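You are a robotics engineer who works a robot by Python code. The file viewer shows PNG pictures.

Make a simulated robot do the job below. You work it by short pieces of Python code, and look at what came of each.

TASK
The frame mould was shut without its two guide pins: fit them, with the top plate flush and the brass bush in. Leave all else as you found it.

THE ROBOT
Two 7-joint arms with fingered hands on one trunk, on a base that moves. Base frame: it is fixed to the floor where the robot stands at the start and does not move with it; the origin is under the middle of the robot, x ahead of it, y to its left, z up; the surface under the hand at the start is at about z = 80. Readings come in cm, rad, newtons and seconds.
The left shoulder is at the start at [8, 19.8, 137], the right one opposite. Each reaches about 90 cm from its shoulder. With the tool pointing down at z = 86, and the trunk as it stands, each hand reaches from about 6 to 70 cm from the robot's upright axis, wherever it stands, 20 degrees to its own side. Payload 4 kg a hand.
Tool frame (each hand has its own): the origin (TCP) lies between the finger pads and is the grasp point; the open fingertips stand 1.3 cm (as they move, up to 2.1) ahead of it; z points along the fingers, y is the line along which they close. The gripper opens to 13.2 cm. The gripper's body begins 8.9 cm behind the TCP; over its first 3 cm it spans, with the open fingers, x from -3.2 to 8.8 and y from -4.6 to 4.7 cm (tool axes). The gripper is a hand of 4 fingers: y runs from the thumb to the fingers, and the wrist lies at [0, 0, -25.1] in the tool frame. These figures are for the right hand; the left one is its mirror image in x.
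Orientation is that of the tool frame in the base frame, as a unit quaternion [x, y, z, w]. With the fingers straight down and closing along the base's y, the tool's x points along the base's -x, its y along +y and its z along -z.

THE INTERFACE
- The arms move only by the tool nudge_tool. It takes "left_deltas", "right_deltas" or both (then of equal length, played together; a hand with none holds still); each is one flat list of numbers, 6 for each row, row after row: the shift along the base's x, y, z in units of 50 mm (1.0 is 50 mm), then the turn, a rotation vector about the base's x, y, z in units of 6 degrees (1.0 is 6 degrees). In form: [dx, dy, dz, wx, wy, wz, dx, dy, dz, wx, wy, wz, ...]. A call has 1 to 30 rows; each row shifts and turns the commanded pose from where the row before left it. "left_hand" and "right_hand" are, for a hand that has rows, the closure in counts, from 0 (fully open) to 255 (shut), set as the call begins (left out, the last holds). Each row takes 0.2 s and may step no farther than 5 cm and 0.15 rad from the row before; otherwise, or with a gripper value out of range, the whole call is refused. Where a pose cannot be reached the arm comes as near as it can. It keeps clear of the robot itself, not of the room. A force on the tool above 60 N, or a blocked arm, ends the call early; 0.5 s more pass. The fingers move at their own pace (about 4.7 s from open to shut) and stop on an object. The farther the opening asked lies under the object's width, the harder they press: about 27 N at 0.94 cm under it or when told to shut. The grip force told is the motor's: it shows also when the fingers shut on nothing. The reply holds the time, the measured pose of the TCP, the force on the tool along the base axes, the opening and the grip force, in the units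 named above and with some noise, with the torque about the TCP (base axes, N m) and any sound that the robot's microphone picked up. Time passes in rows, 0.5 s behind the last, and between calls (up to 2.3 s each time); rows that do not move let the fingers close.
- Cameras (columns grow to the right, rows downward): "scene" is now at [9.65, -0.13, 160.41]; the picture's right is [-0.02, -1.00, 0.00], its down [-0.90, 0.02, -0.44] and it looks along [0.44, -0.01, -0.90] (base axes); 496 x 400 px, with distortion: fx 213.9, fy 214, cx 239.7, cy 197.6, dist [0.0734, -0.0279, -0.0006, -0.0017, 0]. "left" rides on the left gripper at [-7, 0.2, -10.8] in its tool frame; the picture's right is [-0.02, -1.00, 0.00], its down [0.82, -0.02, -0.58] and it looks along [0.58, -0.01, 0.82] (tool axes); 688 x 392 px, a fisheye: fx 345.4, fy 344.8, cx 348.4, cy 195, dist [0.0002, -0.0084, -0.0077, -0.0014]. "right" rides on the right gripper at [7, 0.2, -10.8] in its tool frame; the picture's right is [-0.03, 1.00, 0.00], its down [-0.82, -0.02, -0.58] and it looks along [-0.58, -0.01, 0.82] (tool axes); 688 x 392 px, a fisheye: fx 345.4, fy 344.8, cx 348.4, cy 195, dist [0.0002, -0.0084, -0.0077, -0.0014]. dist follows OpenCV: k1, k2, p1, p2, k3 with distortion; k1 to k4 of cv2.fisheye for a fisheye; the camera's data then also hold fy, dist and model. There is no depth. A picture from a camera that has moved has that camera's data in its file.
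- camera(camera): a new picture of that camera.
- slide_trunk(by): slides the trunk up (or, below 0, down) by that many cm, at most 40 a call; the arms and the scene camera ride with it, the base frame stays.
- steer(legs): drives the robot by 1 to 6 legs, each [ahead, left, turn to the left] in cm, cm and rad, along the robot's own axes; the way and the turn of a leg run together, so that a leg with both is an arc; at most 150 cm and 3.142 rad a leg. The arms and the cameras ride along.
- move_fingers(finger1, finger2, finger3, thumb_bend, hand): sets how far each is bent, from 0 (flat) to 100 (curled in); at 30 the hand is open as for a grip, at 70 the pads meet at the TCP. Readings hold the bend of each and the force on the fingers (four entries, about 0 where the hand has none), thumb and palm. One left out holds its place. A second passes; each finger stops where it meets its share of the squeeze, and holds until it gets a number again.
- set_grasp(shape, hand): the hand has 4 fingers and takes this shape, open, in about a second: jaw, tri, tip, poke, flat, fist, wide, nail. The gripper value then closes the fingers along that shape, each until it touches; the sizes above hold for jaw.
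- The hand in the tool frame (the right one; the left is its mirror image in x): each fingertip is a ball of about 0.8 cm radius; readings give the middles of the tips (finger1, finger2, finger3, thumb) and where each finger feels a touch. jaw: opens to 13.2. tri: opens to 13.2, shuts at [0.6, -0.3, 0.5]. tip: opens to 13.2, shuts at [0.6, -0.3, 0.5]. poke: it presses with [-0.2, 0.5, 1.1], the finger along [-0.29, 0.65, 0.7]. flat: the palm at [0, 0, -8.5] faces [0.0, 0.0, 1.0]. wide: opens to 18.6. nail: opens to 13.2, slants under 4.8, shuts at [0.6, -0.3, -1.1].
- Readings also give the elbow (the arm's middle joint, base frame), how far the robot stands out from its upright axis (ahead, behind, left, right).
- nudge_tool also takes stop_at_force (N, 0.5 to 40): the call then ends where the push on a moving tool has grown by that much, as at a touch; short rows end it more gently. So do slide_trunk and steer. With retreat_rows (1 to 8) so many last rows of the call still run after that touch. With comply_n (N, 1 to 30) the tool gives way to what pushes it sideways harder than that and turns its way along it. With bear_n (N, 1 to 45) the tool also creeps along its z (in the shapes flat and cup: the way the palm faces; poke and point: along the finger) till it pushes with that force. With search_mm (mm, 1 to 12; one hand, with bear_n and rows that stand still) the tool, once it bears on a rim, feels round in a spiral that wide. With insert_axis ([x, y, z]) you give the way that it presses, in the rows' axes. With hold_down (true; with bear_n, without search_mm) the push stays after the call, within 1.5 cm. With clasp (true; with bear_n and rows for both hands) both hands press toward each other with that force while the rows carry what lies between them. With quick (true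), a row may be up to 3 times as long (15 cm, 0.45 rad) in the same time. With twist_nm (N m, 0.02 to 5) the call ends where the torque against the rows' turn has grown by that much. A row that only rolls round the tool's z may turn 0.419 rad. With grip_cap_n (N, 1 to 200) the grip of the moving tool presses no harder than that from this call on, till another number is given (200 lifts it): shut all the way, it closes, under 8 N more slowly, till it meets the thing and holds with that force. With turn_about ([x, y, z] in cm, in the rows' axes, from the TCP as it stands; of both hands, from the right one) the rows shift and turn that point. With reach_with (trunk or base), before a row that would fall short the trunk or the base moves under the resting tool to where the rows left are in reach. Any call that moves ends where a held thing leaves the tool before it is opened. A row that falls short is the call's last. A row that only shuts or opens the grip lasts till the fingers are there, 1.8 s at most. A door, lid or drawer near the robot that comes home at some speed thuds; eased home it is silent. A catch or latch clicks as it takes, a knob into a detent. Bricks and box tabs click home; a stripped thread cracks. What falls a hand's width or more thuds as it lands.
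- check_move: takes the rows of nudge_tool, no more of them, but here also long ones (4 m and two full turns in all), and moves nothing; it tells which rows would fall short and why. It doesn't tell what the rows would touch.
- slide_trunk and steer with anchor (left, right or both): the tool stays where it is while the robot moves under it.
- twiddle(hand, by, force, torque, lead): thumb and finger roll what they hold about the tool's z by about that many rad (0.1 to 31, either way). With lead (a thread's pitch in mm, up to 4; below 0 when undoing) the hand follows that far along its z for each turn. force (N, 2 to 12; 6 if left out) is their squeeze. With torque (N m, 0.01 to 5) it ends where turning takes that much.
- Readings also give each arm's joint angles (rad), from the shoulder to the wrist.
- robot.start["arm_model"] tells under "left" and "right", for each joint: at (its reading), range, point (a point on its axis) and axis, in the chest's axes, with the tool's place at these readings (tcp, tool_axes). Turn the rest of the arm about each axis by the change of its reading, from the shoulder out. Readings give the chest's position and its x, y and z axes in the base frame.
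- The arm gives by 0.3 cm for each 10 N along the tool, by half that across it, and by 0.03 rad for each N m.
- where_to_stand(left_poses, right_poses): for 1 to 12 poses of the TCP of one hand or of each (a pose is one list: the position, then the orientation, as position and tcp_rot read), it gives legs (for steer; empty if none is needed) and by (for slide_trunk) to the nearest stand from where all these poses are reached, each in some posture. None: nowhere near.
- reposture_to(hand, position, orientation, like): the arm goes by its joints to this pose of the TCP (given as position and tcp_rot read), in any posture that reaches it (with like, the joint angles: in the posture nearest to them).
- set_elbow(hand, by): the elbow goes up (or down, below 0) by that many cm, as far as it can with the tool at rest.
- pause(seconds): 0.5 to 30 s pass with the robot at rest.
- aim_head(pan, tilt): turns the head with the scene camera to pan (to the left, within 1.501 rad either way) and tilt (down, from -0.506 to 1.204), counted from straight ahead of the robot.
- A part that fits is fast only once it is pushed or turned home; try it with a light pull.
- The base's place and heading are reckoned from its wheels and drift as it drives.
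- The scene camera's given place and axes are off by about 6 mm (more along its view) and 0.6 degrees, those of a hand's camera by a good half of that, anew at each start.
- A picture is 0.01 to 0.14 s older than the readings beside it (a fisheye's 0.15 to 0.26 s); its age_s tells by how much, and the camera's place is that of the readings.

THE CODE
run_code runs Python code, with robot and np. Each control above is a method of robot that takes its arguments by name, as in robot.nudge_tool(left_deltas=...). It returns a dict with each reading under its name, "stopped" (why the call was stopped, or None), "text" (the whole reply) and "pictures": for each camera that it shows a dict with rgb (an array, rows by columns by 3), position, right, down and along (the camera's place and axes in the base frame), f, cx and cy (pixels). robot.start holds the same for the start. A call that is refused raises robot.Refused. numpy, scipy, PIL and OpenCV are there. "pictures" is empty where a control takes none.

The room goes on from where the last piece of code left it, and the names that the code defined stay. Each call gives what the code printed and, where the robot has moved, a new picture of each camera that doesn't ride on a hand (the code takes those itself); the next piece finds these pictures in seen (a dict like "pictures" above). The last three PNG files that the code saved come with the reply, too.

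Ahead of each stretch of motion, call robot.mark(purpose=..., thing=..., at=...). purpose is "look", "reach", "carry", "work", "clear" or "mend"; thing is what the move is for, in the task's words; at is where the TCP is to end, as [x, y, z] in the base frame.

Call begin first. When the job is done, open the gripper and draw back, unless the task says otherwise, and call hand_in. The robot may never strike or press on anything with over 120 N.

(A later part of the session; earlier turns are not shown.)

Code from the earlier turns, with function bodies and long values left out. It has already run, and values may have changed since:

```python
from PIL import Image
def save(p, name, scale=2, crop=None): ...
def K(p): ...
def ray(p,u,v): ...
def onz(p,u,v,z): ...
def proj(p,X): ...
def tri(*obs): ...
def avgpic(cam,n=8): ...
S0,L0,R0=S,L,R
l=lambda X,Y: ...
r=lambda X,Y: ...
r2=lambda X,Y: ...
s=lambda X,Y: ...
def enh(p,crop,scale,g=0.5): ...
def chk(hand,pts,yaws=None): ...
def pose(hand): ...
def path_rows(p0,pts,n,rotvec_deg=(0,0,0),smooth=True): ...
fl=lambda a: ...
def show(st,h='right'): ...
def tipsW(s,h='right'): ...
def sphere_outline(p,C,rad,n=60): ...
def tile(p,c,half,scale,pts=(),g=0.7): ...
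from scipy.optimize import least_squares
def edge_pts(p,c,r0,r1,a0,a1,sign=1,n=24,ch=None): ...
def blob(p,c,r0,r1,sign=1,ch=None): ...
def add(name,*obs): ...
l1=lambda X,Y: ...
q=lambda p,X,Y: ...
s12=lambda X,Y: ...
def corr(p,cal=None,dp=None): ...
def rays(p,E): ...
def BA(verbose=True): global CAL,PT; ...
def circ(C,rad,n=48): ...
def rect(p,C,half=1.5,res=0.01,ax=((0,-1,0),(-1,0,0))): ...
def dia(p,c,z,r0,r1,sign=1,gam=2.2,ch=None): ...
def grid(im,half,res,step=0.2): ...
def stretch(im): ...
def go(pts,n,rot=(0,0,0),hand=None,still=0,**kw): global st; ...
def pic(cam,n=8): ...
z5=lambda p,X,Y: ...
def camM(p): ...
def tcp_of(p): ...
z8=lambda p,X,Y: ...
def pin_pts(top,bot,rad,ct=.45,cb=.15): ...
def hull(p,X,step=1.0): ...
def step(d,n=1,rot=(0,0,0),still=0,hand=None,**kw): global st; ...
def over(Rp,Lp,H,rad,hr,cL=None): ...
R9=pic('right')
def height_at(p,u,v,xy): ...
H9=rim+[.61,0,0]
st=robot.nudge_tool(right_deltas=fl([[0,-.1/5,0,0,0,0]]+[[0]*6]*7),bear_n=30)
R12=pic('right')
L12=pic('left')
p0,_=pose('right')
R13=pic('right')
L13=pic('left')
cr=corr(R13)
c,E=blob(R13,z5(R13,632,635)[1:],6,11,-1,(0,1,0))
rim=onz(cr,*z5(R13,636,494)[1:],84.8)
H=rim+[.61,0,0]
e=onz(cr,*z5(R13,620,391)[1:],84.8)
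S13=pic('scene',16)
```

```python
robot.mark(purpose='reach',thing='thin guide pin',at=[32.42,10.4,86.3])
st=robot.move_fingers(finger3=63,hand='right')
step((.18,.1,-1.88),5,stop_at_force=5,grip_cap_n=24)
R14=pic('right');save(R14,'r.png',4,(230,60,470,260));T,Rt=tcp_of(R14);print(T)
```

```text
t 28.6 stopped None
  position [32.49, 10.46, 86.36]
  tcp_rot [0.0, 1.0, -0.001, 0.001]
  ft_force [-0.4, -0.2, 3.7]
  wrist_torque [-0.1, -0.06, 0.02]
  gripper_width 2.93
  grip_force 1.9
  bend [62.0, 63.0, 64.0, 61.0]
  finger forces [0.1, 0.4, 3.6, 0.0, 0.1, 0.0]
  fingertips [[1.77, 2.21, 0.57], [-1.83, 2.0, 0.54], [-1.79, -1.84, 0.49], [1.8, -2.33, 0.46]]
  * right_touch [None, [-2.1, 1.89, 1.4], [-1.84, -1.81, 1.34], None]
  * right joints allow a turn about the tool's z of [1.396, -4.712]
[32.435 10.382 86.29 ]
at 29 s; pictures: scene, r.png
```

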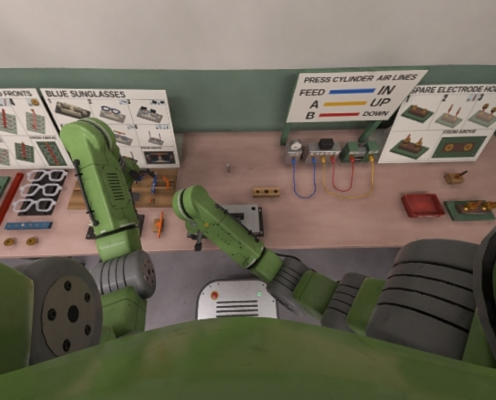

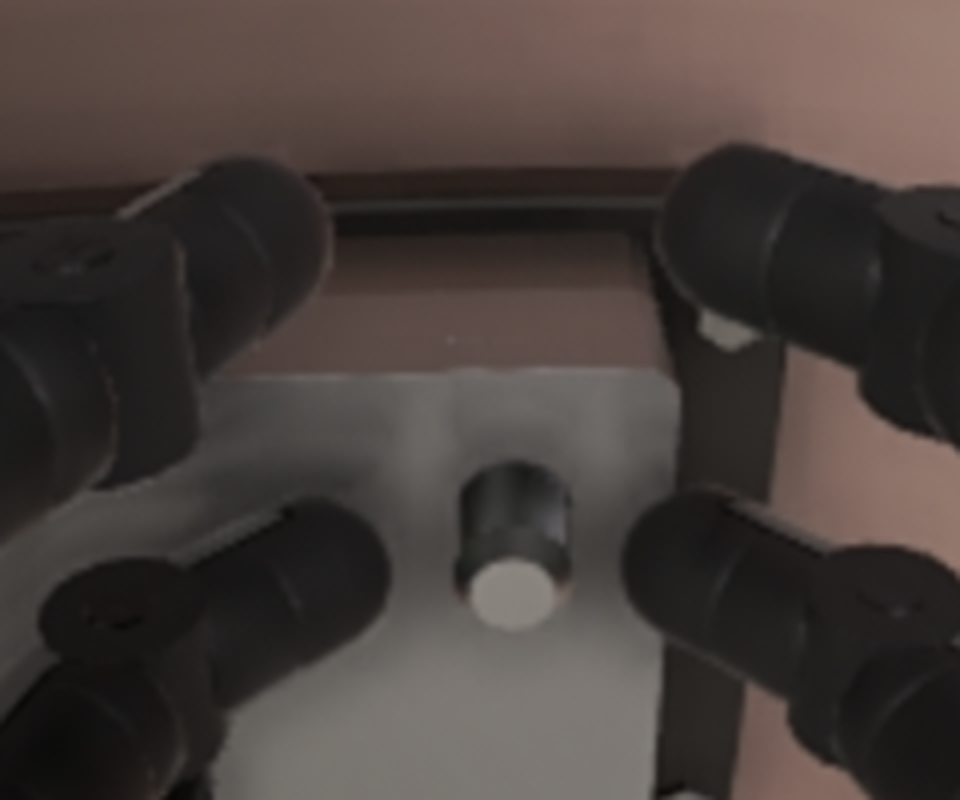

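```python
robot.mark(purpose='work',thing='thin guide pin',at=[32.45,10.42,86.9])
step((0,0,.18),1)
st=robot.move_fingers(finger2=72,finger3=72,hand='right');show(st)
Ra=pic('right',4)
step((0,0,.45),4,still=0,stop_at_force=3.5)
R15=pic('right');L15=pic('left')
Image.fromarray(np.hstack([tile(Ra,(356,180),60,6,g=.7),tile(R15,(356,180),60,6,g=.7)])).save('a.png')
```

```text
t 29.2 stopped stopped in row 1 (right hand): the held thing left the tool; the commanded pose is now the measured one
  position [32.39, 10.33, 86.4]
  tcp_rot [0.0, 1.0, -0.001, 0.0]
  ft_force [-0.1, 0.0, 2.6]
  wrist_torque [-0.02, -0.02, -0.01]
  gripper_width 2.93
  grip_force 1.4
  bend [62.0, 63.0, 62.0, 61.0]
  finger forces [0.1, 0.0, 2.0, 0.0, 0.1, 0.0]
  fingertips [[1.77, 2.21, 0.57], [-1.83, 2.0, 0.54], [-1.89, -2.2, 0.64], [1.8, -2.33, 0.46]]
  * right_touch [None, None, [-1.8, -2.03, 1.52], None]
  * right joints allow a turn about the tool's z of [1.396, -4.712]
  * stopped in row 1 (right hand) the held thing left the tool; the commanded pose is now the measured one
t 30.5 stopped None
  position [32.27, 10.48, 86.66]
  tcp_rot [0.0, 1.0, 0.0, -0.001]
  ft_force [0.3, 0.3, 0.6]
  wrist_torque [0.02, -0.01, -0.01]
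  gripper_width 2.91
  grip_force 5.4
  bend [62.0, 67.0, 68.0, 61.0]
  finger forces [0.0, 6.0, 5.2, 0.0, 0.0, 0.1]
  fingertips [[1.77, 2.21, 0.57], [-1.76, 1.23, 0.62], [-1.75, -1.13, 0.63], [1.81, -2.2, 0.5]]
  * left_mean force [0.1, 0.05, 0.17]
  * right_mean force [0.34, 1.38, 0.16]
  * right_touch [None, [-1.83, 0.73, 0.64], [-1.78, -0.47, 0.58], None]
t 31.7 stopped None
  position [32.39, 10.56, 86.78]
  tcp_rot [0.0, 1.0, -0.001, -0.001]
  ft_force [0.2, 1.1, -0.9]
  wrist_torque [0.01, 0.0, 0.0]
  gripper_width 2.91
  grip_force 4.9
  bend [62.0, 67.0, 68.0, 61.0]
  finger forces [0.0, 5.4, 4.8, 0.1, 0.0, 0.0]
  fingertips [[1.77, 2.21, 0.57], [-1.76, 1.23, 0.62], [-1.75, -1.13, 0.63], [1.81, -2.2, 0.5]]
  * right_touch [None, [-1.76, 0.68, 0.61], [-1.89, -0.5, 0.6], None]
  * right joints allow a turn about the tool's z of [1.396, -4.712]
at 32 s; pictures: scene, a.png
```

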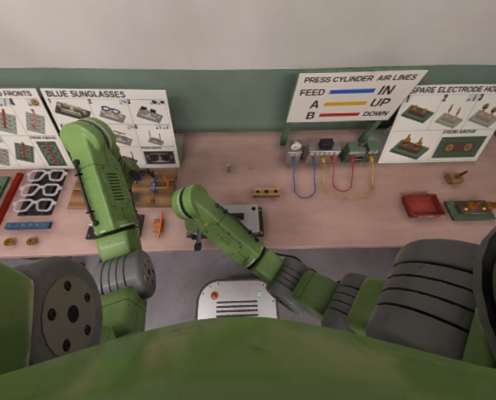

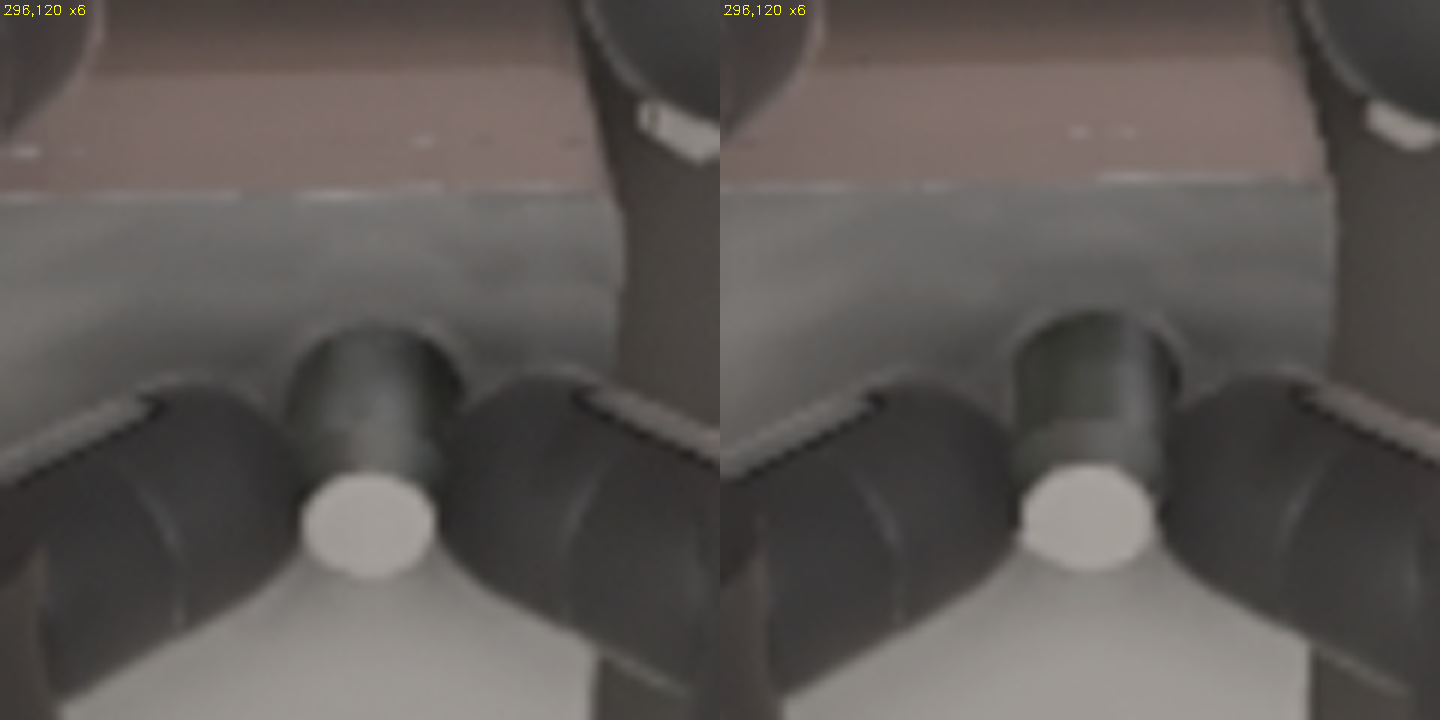

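```python
robot.mark(purpose='work',thing='thin guide pin',at=[32.4,10.55,87.3])
step((0,0,.5),3,still=3,stop_at_force=4)
R16=pic('right')
Image.fromarray(np.hstack([tile(Ra,(356,180),60,6,g=.7),tile(R16,(356,180),60,6,g=.7)])).save('a.png')
```

```text
t 33.4 stopped None
  position [32.54, 10.42, 87.29]
  tcp_rot [0.0, 1.0, -0.001, -0.001]
  ft_force [-0.3, 0.9, -1.6]
  wrist_torque [-0.05, 0.04, 0.01]
  gripper_width 2.91
  grip_force 4.7
  bend [62.0, 67.0, 68.0, 61.0]
  finger forces [0.1, 5.3, 5.2, 0.0, 0.0, 0.0]
  fingertips [[1.77, 2.21, 0.57], [-1.76, 1.23, 0.62], [-1.75, -1.13, 0.63], [1.81, -2.2, 0.5]]
  * left_mean force [-0.05, 0.13, 0.12]
  * right_mean force [0.02, 0.23, -1.47]
  * right_touch [None, [-1.76, 0.6, 0.67], [-1.78, -0.45, 0.62], None]
  * right joints allow a turn about the tool's z of [1.571, -4.712]
at 33 s; pictures: scene, a.png
```

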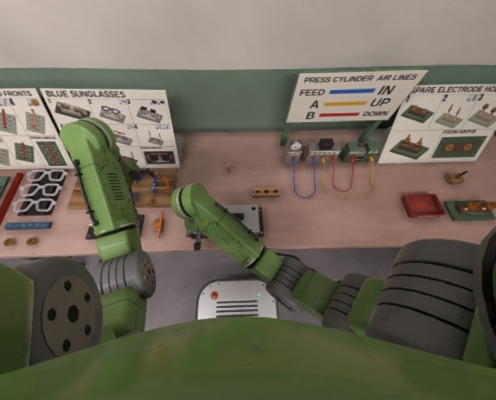

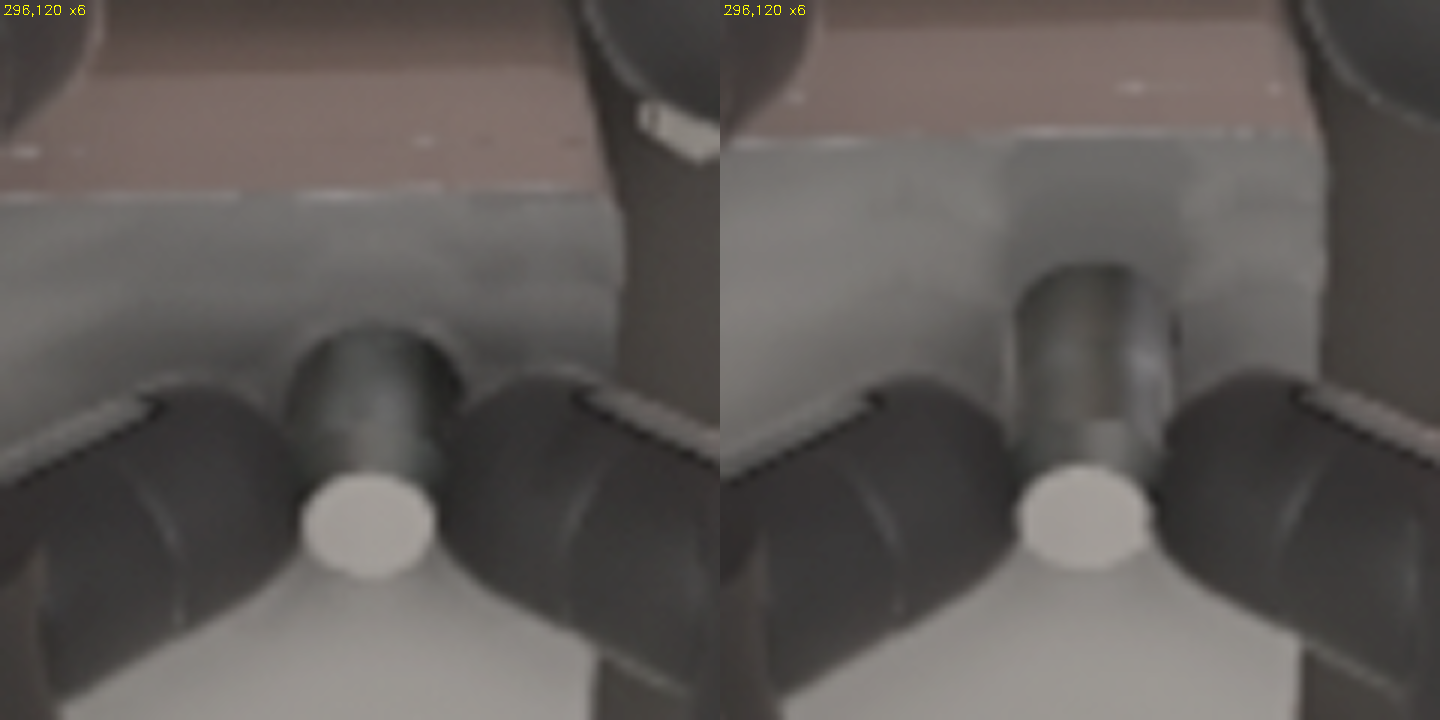

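```python
robot.mark(purpose='work',thing='thin guide pin',at=[32.45,10.45,86.45])
step((-.03,0,-.95),5,stop_at_force=6)
Rc=pic('right',4)
robot.mark(purpose='clear',thing='thin guide pin',at=st['right_position'])
st=robot.move_fingers(finger2=59,finger3=59,hand='right');show(st)
R17=pic('right')
Image.fromarray(np.hstack([tile(R14,(356,180),60,4,g=.7),tile(Rc,(356,180),60,4,g=.7),tile(R17,(356,180),60,4,g=.7)])).save('a.png')
p0,_=pose('right')
pts=[(p0[0],p0[1],91),(44,10,93),(59.3,2.55,92),(59.8,2.5,89)]
rows=path_rows(p0,pts,18);print(np.round(p0+np.cumsum(rows[:,:3]*5,0),1))
print(robot.check_move(right_deltas=fl(np.vstack([rows,[0,0,-.9,0,0,0]])))['text'])
```

```text
t 34.9 stopped None
  position [32.42, 10.53, 86.38]
  tcp_rot [0.0, 1.0, -0.001, -0.001]
  ft_force [-0.3, -0.1, 2.0]
  wrist_torque [-0.02, -0.02, -0.02]
  gripper_width 2.91
  grip_force 5.4
  bend [62.0, 67.0, 68.0, 61.0]
  finger forces [0.0, 5.6, 5.4, 0.0, 0.1, 0.0]
  fingertips [[1.77, 2.21, 0.57], [-1.76, 1.23, 0.62], [-1.75, -1.13, 0.63], [1.81, -2.2, 0.5]]
  * right_touch [None, [-1.87, 0.57, 0.59], [-1.78, -0.59, 0.61], None]
  * right joints allow a turn about the tool's z of [1.396, -4.712]
t 35.8 stopped None
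  position [32.4, 10.5, 86.35]
  tcp_rot [0.0, 1.0, -0.001, -0.001]
  ft_force [-1.3, 0.1, 0.5]
  wrist_torque [0.01, 0.0, -0.03]
  gripper_width 2.91
  grip_force 0.1
  bend [62.0, 59.0, 59.0, 61.0]
  finger forces [0.1, 0.1, 0.0, 0.0, 0.0, 0.0]
  fingertips [[1.77, 2.21, 0.57], [-1.87, 2.59, 0.5], [-1.87, -2.51, 0.65], [1.85, -2.38, 0.48]]
  * left_mean force [0.09, -0.13, -0.11]
  * right_mean force [0.29, 0.06, 0.43]
[[32.4 10.5 87.1]
 [32.4 10.5 88.2]
 [32.8 10.5 89.6]
 [34.  10.4 90.8]
 [36.  10.3 91.5]
 [38.2 10.3 92. ]
 [40.6 10.  92.3]
 [43.1  9.5 92.6]
 [45.7  8.7 92.7]
 [48.2  7.8 92.7]
 [50.6  6.8 92.6]
 [52.8  5.7 92.4]
 [54.8  4.7 92.2]
 [56.6  3.9 91.9]
 [58.2  3.1 91.5]
 [59.3  2.6 90.8]
 [59.7  2.5 89.7]
 [59.8  2.5 89. ]]
every row is in reach
right fingertips at the last pose, as now bent (base frame): [[58.0, 4.7, 84.1], [61.6, 5.1, 84.1], [61.6, -0.1, 84.0], [58.0, 0.2, 84.1]]
at 36 s; pictures: scene, a.png
```

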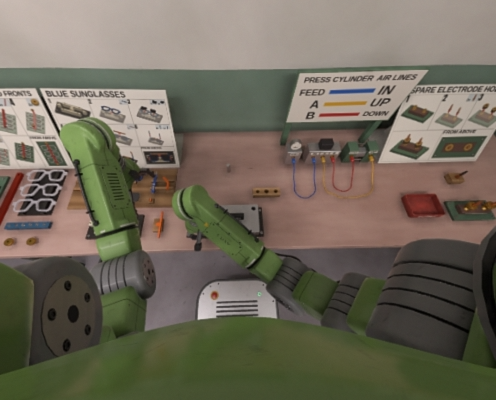

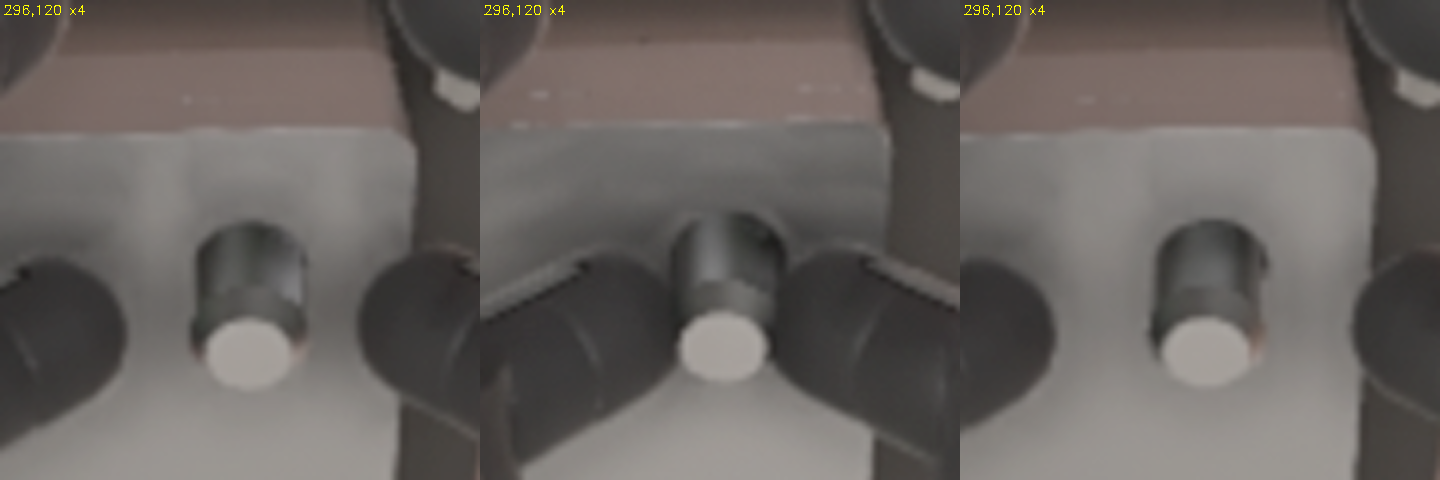

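```python
robot.mark(purpose='reach',thing='thick guide pin',at=[59.8,2.5,88.5])
pts=[(p0[0],p0[1],91.3),(44,10,93),(59.3,2.55,92),(59.8,2.5,88.5)]
go(pts,18,still=1,grip_cap_n=20)
R18=pic('right');save(R18,'r.png',5,(230,60,470,260));print(tcp_of(R18)[0])
```

```text
t 39.9 stopped None
  position [59.75, 2.35, 88.7]
  tcp_rot [0.0, 1.0, -0.001, -0.001]
  ft_force [0.2, -0.4, -0.7]
  wrist_torque [0.0, -0.01, -0.03]
  gripper_width 2.91
  grip_force 0.1
  bend [62.0, 59.0, 59.0, 61.0]
  finger forces [0.0, 0.0, 0.1, 0.1, 0.0, 0.0]
  fingertips [[1.77, 2.21, 0.57], [-1.87, 2.59, 0.5], [-1.8, -2.54, 0.64], [1.85, -2.38, 0.48]]
  * right joints allow a turn about the tool's z of [1.571, -4.363]
[59.891  2.231 88.505]
at 40 s; pictures: scene, r.png
```

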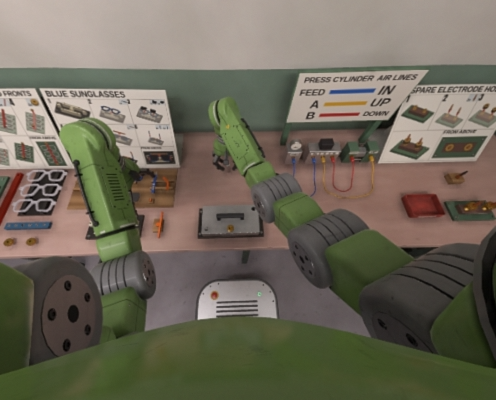

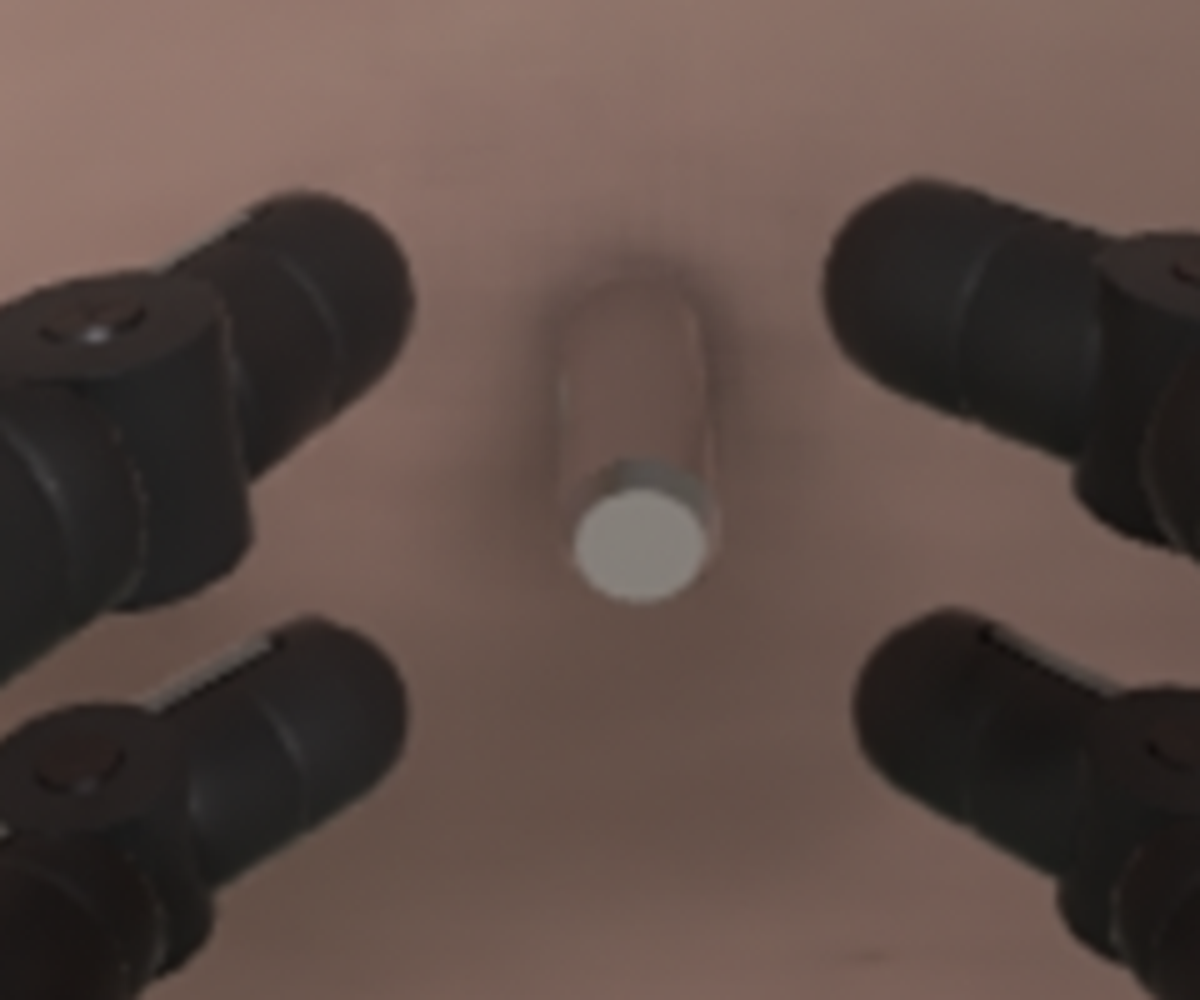

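```python
cr=corr(R18);T,Rt=tcp_of(R18)
for z in (84.8,85.0):print(z,dia(R18,z5(R18,639,546)[1:],z,9,17,-1,ch=(0,1,0)))
c,E=blob(R18,z5(R18,639,546)[1:],9,17,-1,(0,1,0))
P2=onz(cr,*c,84.95);print(P2,'pair',T+Rt.apply([-1.8,.08,.5]))
print('base near edge',onz(cr,*z5(R18,632,278)[1:],80.05))
Image.fromarray(np.hstack([tile(cr,(357,148),45,8,[hull(cr,pin_pts(P2,P2-[0,0,5],.78),3)],g=.7),stretch(tile(cr,(357,148),45,8,g=1))])).save('a.png')
```

```text
84.8 (array([62.052,  2.466]), array([1.221, 1.241]))
85.0 (array([61.932,  2.463]), array([1.203, 1.223]))
[61.952  2.463 84.95 ] pair [61.691  2.306 88.003]
base near edge [61.173  2.477 80.05 ]
at 40 s; pictures: a.png
```

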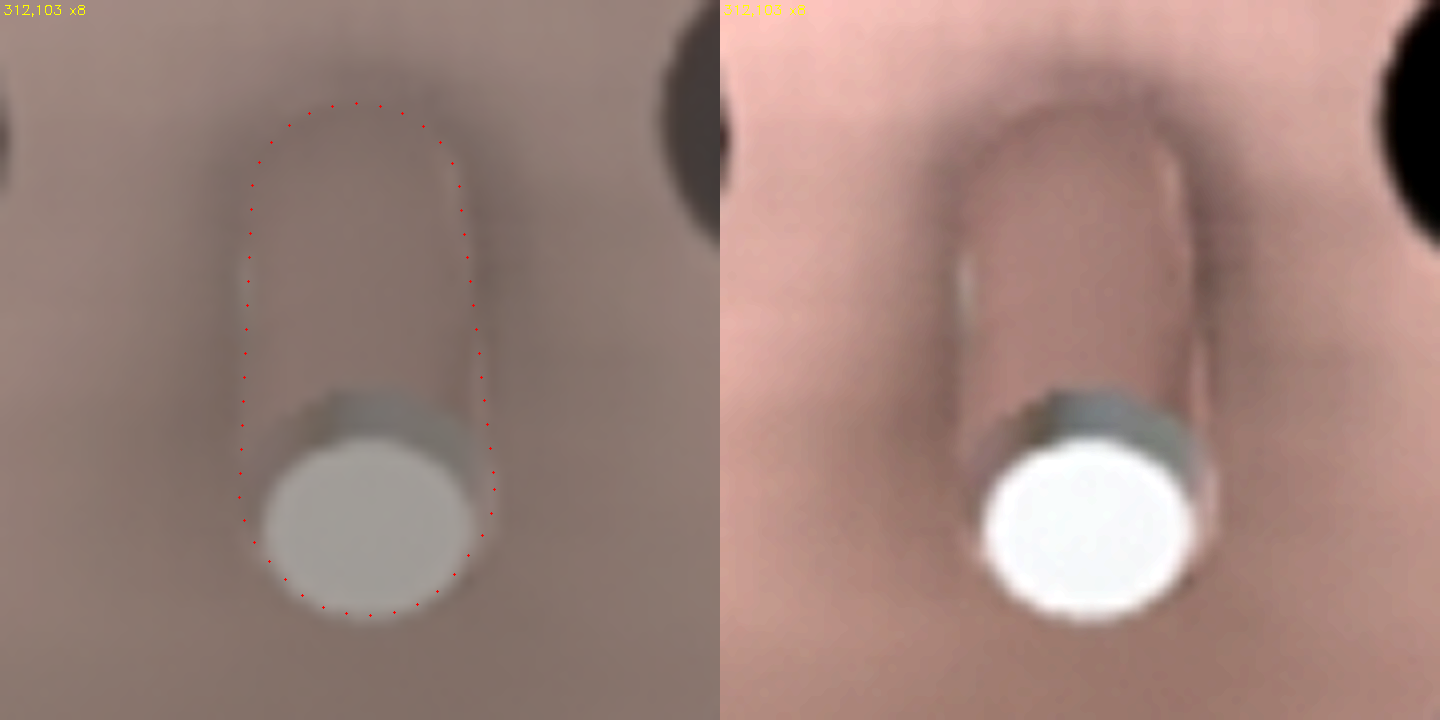

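```python
robot.mark(purpose='reach',thing='thick guide pin',at=[60.1,2.4,84.45])
p0,_=pose('right')
go([p0+[.24,.15,-1.5],p0+[.24,.15,-4.08]],7,still=1)
R19=pic('right');cr=corr(R19);T,Rt=tcp_of(R19)
c,E=blob(R19,proj(cr,P2)[0],11,22,-1,(0,1,0));print(c,dia(R19,c,84.95,11,22,-1,ch=(0,1,0)))
P=onz(cr,*c,84.95);print(T,P,'pair',T+Rt.apply([-1.8,.08,.5]))
Image.fromarray(tile(cr,(357,180),70,6,[hull(cr,pin_pts(P,P-[0,0,5],.79),3)],g=.7)).save('a.png')
```

```text
t 41.6 stopped None
  position [60.06, 2.74, 84.53]
  tcp_rot [0.0, 1.0, -0.001, -0.001]
  ft_force [0.2, 0.4, 0.8]
  wrist_torque [0.01, 0.01, 0.04]
  gripper_width 2.91
  grip_force 0.1
  bend [62.0, 59.0, 59.0, 61.0]
  finger forces [0.0, 0.0, 0.0, 0.1, 0.0, 0.1]
  fingertips [[1.77, 2.21, 0.57], [-1.87, 2.59, 0.5], [-1.8, -2.54, 0.64], [1.85, -2.38, 0.48]]
  * right joints allow a turn about the tool's z of [1.571, -4.538]
[351.168 217.004] (array([61.839,  2.611]), array([1.211, 1.218]))
[60.02   2.688 84.524] [61.823  2.611 84.95 ] pair [61.82   2.766 84.022]
at 42 s; pictures: scene, a.png
```

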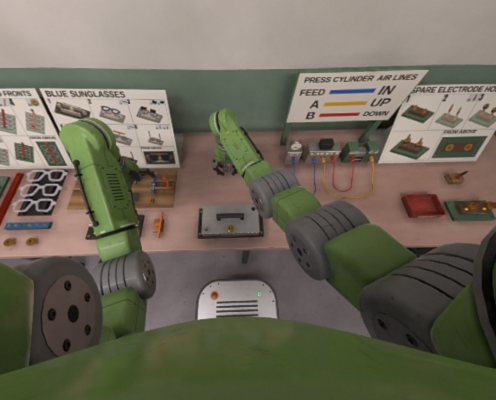

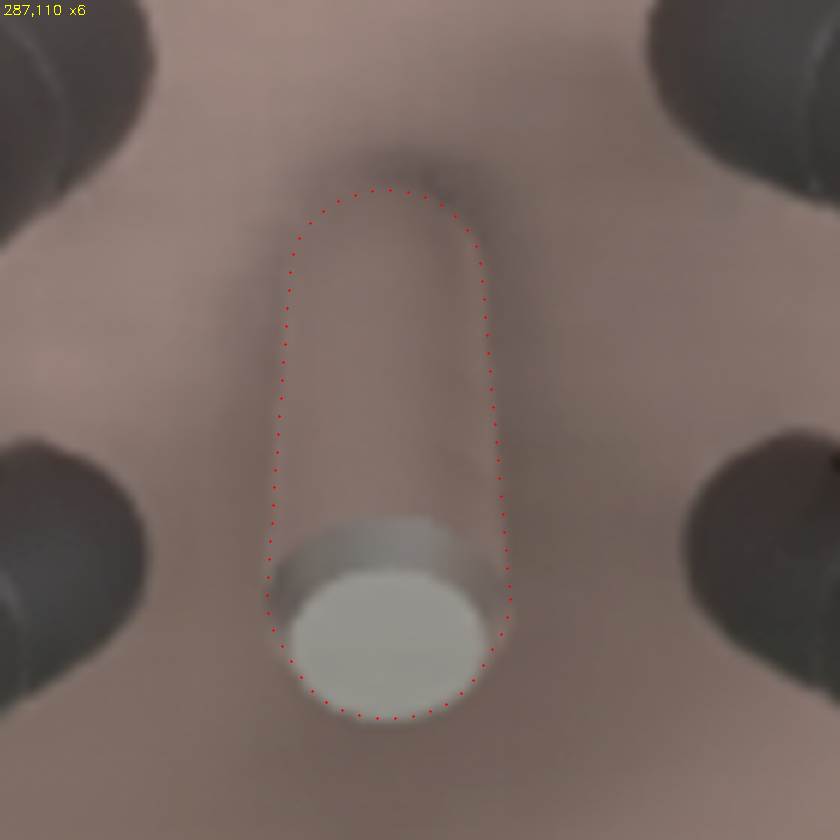

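```python
step((0,-.17,-.05),1)
R20=pic('right',4);c,E=blob(R20,(355,217),11,22,-1,(0,1,0));print(c)
if abs(c[0]-355.8)<3.5 and abs(c[1]-218)<4:
    st=robot.move_fingers(finger2=72,finger3=72,hand='right');show(st)
R21=pic('right');cr=corr(R21);T,Rt=tcp_of(R21)
c,E=blob(R21,(355,217),11,22,-1,(0,1,0));P=onz(cr,*c,84.95);print(c,T,P)
Image.fromarray(tile(cr,(357,180),70,6,[hull(cr,pin_pts(P,P-[0,0,5],.79),3)],g=.7)).save('a.png')
```

```text
t 42.1 stopped None
  position [59.97, 2.63, 84.35]
  tcp_rot [0.001, 1.0, 0.0, -0.001]
  ft_force [-0.4, 0.3, -1.1]
  wrist_torque [0.0, 0.01, -0.03]
  gripper_width 2.91
  grip_force 0.0
  bend [62.0, 59.0, 59.0, 61.0]
  finger forces [0.0, 0.0, 0.0, 0.0, 0.0, 0.1]
  fingertips [[1.77, 2.21, 0.57], [-1.87, 2.59, 0.5], [-1.8, -2.54, 0.64], [1.85, -2.38, 0.48]]
  * right joints allow a turn about the tool's z of [1.571, -4.538]
[352.462 218.773]
t 43.3 stopped None
  position [59.97, 2.64, 84.39]
  tcp_rot [0.001, 1.0, -0.001, -0.001]
  ft_force [-0.1, 0.6, 0.7]
  wrist_torque [-0.01, 0.01, 0.03]
  gripper_width 2.91
  grip_force 4.3
  bend [62.0, 66.0, 67.0, 61.0]
  finger forces [0.0, 4.5, 4.6, 0.0, 0.0, 0.0]
  fingertips [[1.77, 2.21, 0.57], [-1.78, 1.35, 0.65], [-1.76, -1.26, 0.64], [1.85, -2.38, 0.48]]
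  * left_mean force [-0.06, 0.05, 0.02]
  * right_mean force [-0.13, -0.04, 0.37]
  * right_touch [None, [-1.75, 0.91, 0.68], [-1.81, -0.72, 0.56], None]
[357.06  218.803] [60.028  2.539 84.442] [61.858  2.68  84.95 ]
at 43 s; pictures: scene, a.png
```

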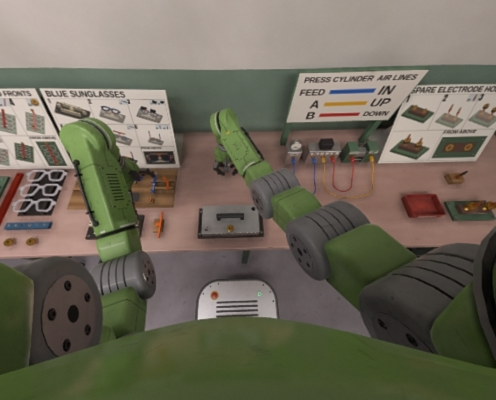

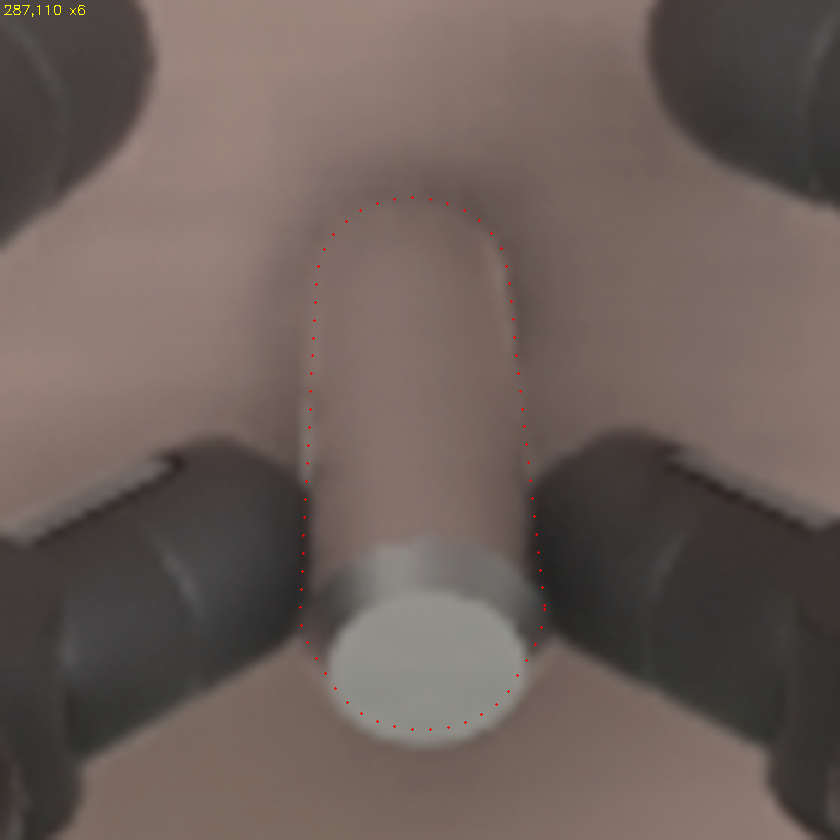

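```python
tgt=[41.63,-8.71,91.3]
p0,_=pose('right')
pts=[(p0[0]-.3,p0[1]-.2,91),(47,-5.5,94),(41.63,-8.71,93.5),tgt]
rows=path_rows(p0,pts,20,(0,0,80))
c=robot.check_move(right_deltas=fl(np.vstack([rows,[0,0,-1,0,0,0]])))['text'];print(c,np.abs(rows[:,5]).max()*6)
if c.startswith('every'):
    robot.mark(purpose='carry',thing='thick guide pin',at=tgt)
    go(pts,20,(0,0,80),still=1)
    R22=pic('right');L22=pic('left')
    save(R22,'r.png',5,(230,60,470,260));save(L22,'l.png',8,(280,255,440,392))
```

```text
every row is in reach
right fingertips at the last pose, as now bent (base frame): [[39.2, -10.2, 85.9], [40.6, -6.8, 85.8], [43.3, -7.3, 85.8], [43.6, -11.0, 85.9]] 5.5801650211264775
t 47.7 stopped None
  position [41.67, -8.8, 91.35]
  tcp_rot [-0.642, 0.767, 0.001, -0.001]
  ft_force [-0.3, 0.8, -0.2]
  wrist_torque [-0.03, 0.0, 0.01]
  gripper_width 2.91
  grip_force 4.2
  bend [62.0, 66.0, 67.0, 61.0]
  finger forces [0.1, 4.2, 4.2, 0.1, 0.0, 0.0]
  fingertips [[1.77, 2.21, 0.57], [-1.86, 1.45, 0.62], [-1.76, -1.26, 0.64], [1.85, -2.38, 0.48]]
  * right_touch [None, [-1.8, 0.9, 0.63], [-1.78, -0.71, 0.56], None]
  * right joints allow a turn about the tool's z of [3.665, -2.793]
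at 48 s; pictures: scene, r.png, l.png
```

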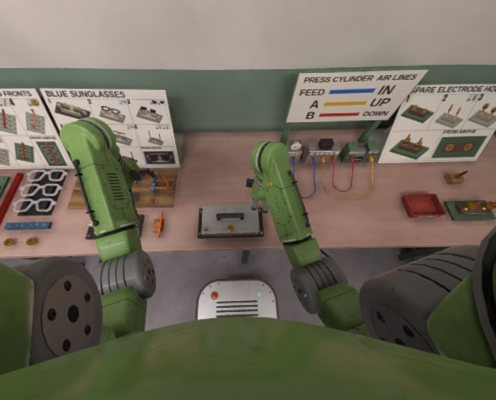

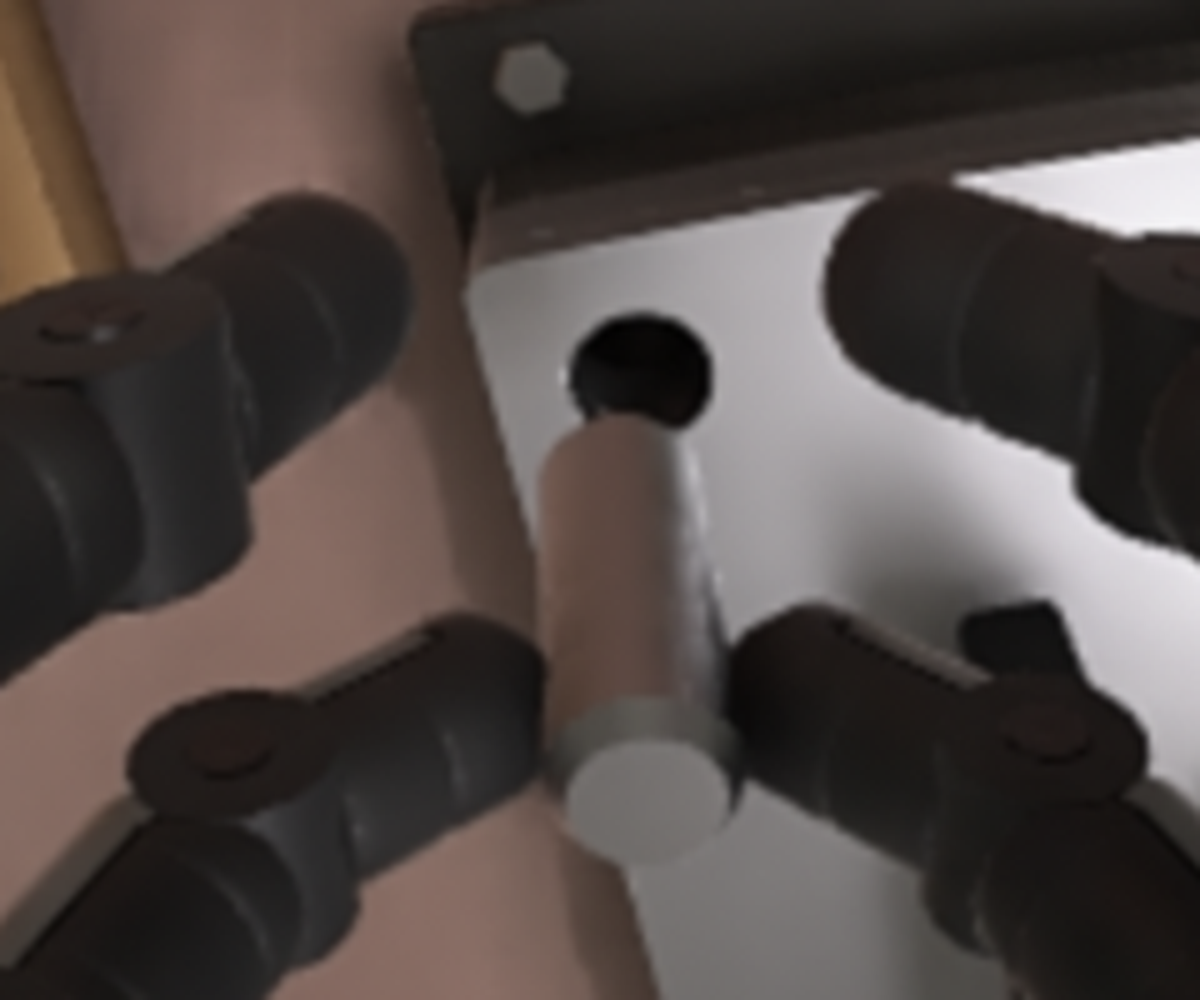

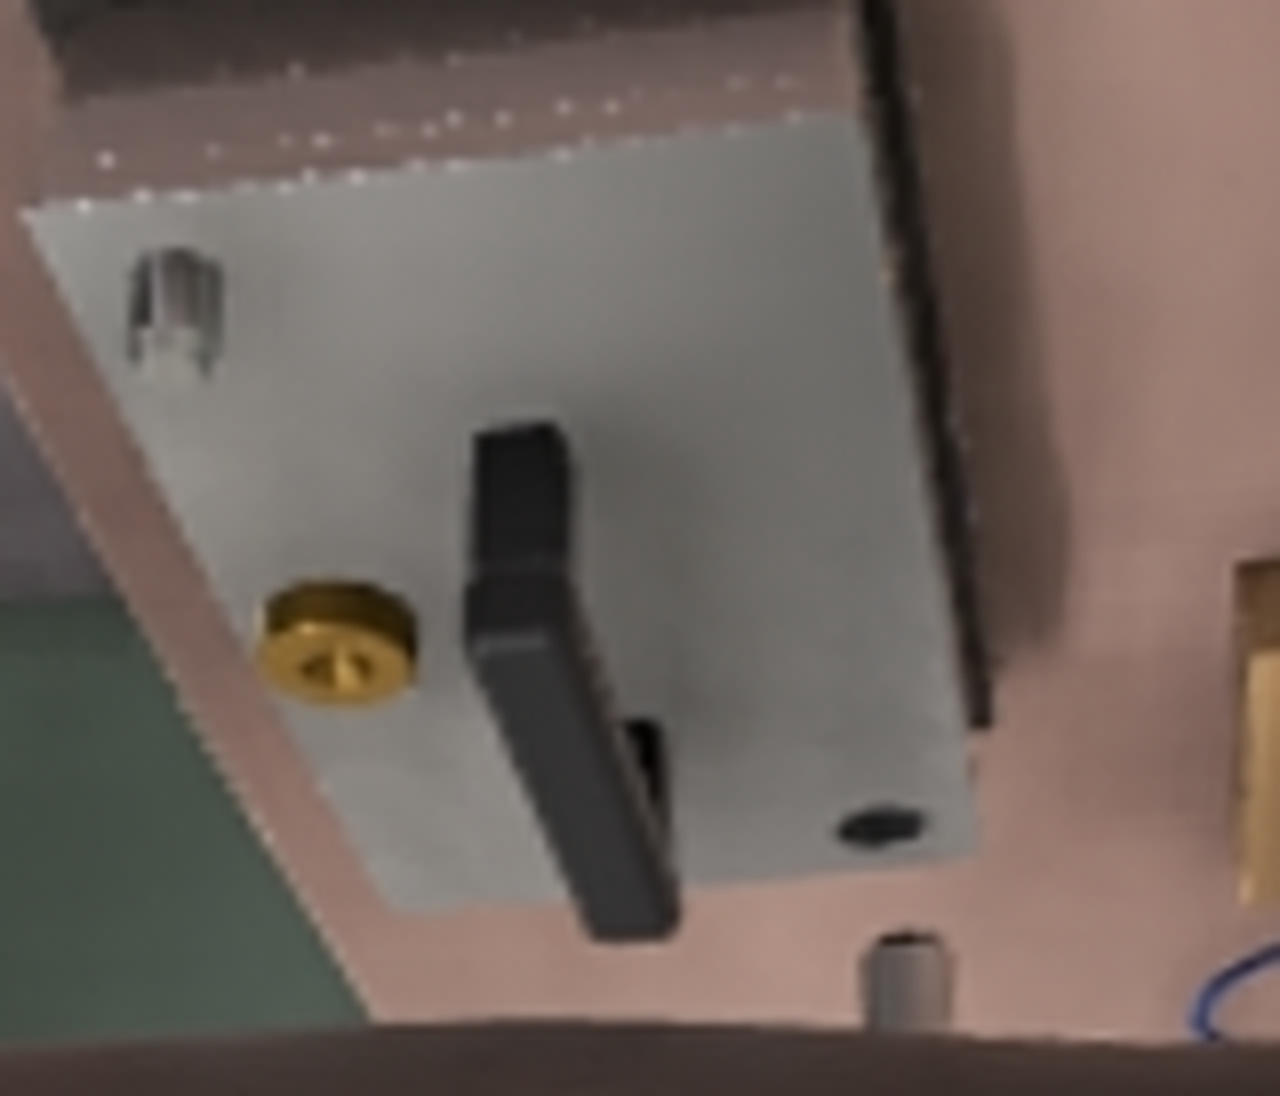

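```python
cr,cl=corr(R22),corr(L22);T,Rt=tcp_of(R22)
E=edge_pts(R22,z5(R22,641,375)[1:],9,18,150,400,1,30)
X=np.array([onz(cr,u,v,84.87) for u,v in E])
sol=least_squares(lambda x:np.linalg.norm(X[:,:2]-x[:2],axis=1)-x[2],[41.8,-6.9,.8]);H=np.r_[sol.x[:2],84.87];print('hole',sol.x,np.std(sol.fun))
top=onz(cr,*z5(R22,648,803)[1:],T[2]+.54)
Eb=edge_pts(R22,z5(R22,617,482)[1:],10,20,170,260,-1,12,ch=(1,0,-1))
Xb=np.array([onz(cr,u,v,T[2]+.54-4.87) for u,v in Eb])
b0=onz(cr,*z5(R22,617,482)[1:],T[2]+.54-4.87)
print('T',T,'top',top,'ring',b0,np.linalg.norm(Xb-b0,axis=1))
bot=b0-[0,0,.13]
z8b=lambda p,X,Y:(p,280+X/8-.5,255+Y/8-.5)
print('left: hole',onz(cl,*z8b(L22,881,826)[1:],84.78),'ring',onz(cl,*z8b(L22,907,962)[1:],b0[2]-.09))
a=tile(cr,(355,175),62,6,[hull(cr,pin_pts(top,bot,.79),3),proj(cr,circ(H,.81,24))],g=.8)
b=tile(cl,(391,366),31,12,[hull(cl,pin_pts(top,bot,.79),1.5),proj(cl,circ(H,.81,20))],g=.9)
Image.fromarray(np.hstack([a,b])).save('a.png')
ax=(top-bot)/np.linalg.norm(top-bot);rv=np.degrees(np.cross(ax,[0,0,1]));print('lean fix',rv,'shift',H-bot)
```

```text
hole [41.592 -7.066  0.787] 0.006745690765112201
T [41.649 -8.827 91.429] top [41.76  -6.946 91.969] ring [41.903 -7.057 87.099] [0.784 0.774 0.754 0.749 0.742 0.737 0.724 0.706 0.712 0.727 0.745 0.756]
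left: hole [41.836 -6.547 84.78 ] ring [42.027 -7.742 87.009]
lean fix [ 1.266  1.638 -0.   ] shift [-0.311 -0.009 -2.099]
at 48 s; pictures: a.png
```

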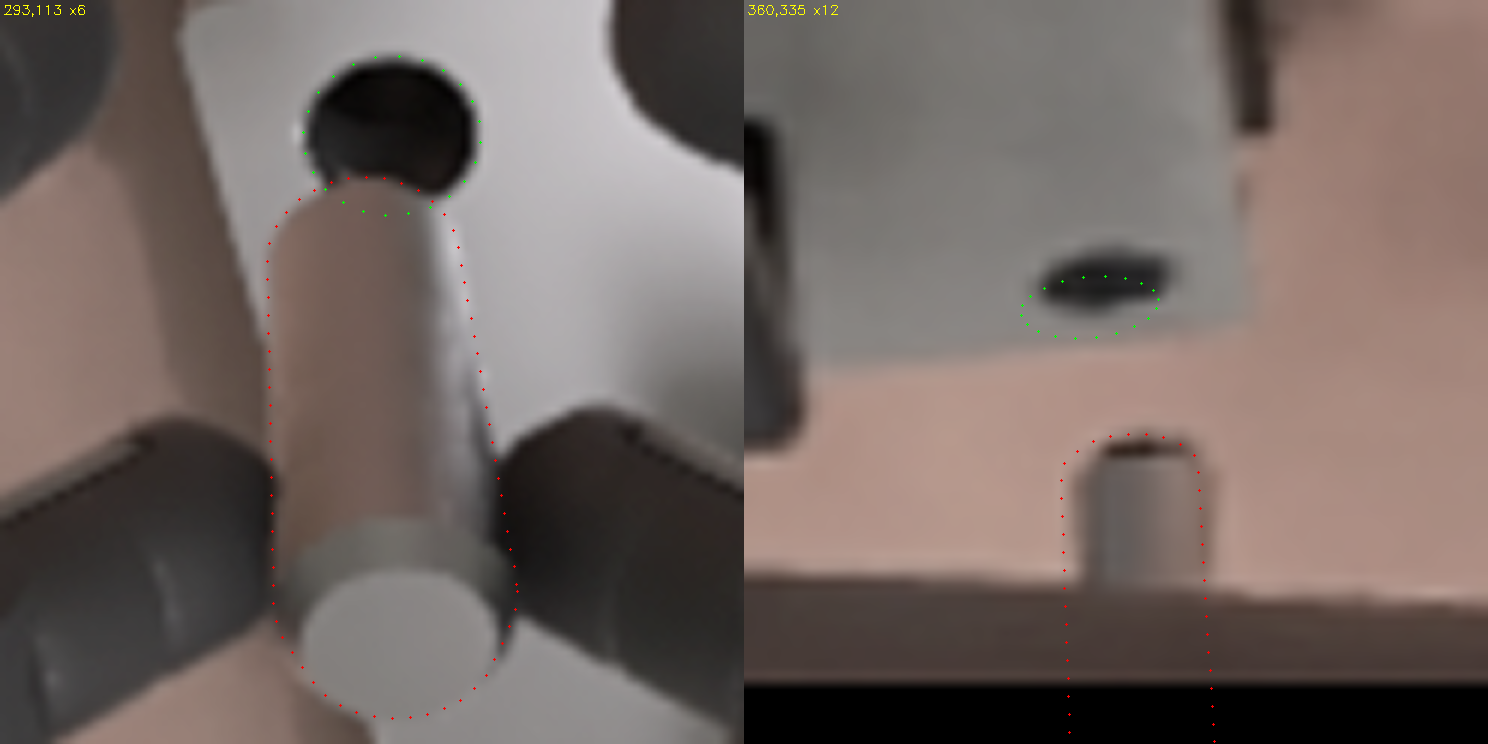

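```python
bot=bot+[0,.04,0]
topT=Rt.inv().apply(top-T);botT=Rt.inv().apply(bot-T)
robot.mark(purpose='carry',thing='thick guide pin',at=[41.5,-8.75,89.3])
step((-.28,.12,-2.05),4,(.8,1.6,0),still=1,turn_about=fl(bot-T))
R23=pic('right');L23=pic('left')
over(R23,L23,np.array([41.61,-6.9,84.55]),.79,.81)
```

```text
t 48.8 stopped None
  position [41.54, -8.71, 89.34]
  tcp_rot [-0.641, 0.767, 0.014, -0.005]
  ft_force [-0.8, -0.1, -0.9]
  wrist_torque [-0.04, -0.03, -0.01]
  gripper_width 2.91
  grip_force 4.0
  bend [62.0, 66.0, 67.0, 61.0]
  finger forces [0.1, 4.2, 4.4, 0.1, 0.0, 0.1]
  fingertips [[1.77, 2.21, 0.57], [-1.86, 1.45, 0.62], [-1.76, -1.26, 0.64], [1.85, -2.38, 0.48]]
  * right_touch [None, [-1.77, 0.91, 0.63], [-1.77, -0.72, 0.64], None]
  * right joints allow a turn about the tool's z of [3.665, -2.793]
tcp [41.683 -8.679 89.313] top [41.812 -6.807 89.881] bot [41.845 -6.798 84.878] hole [41.61 -6.9  84.55]
at 49 s; pictures: scene, a.png, b.png
```

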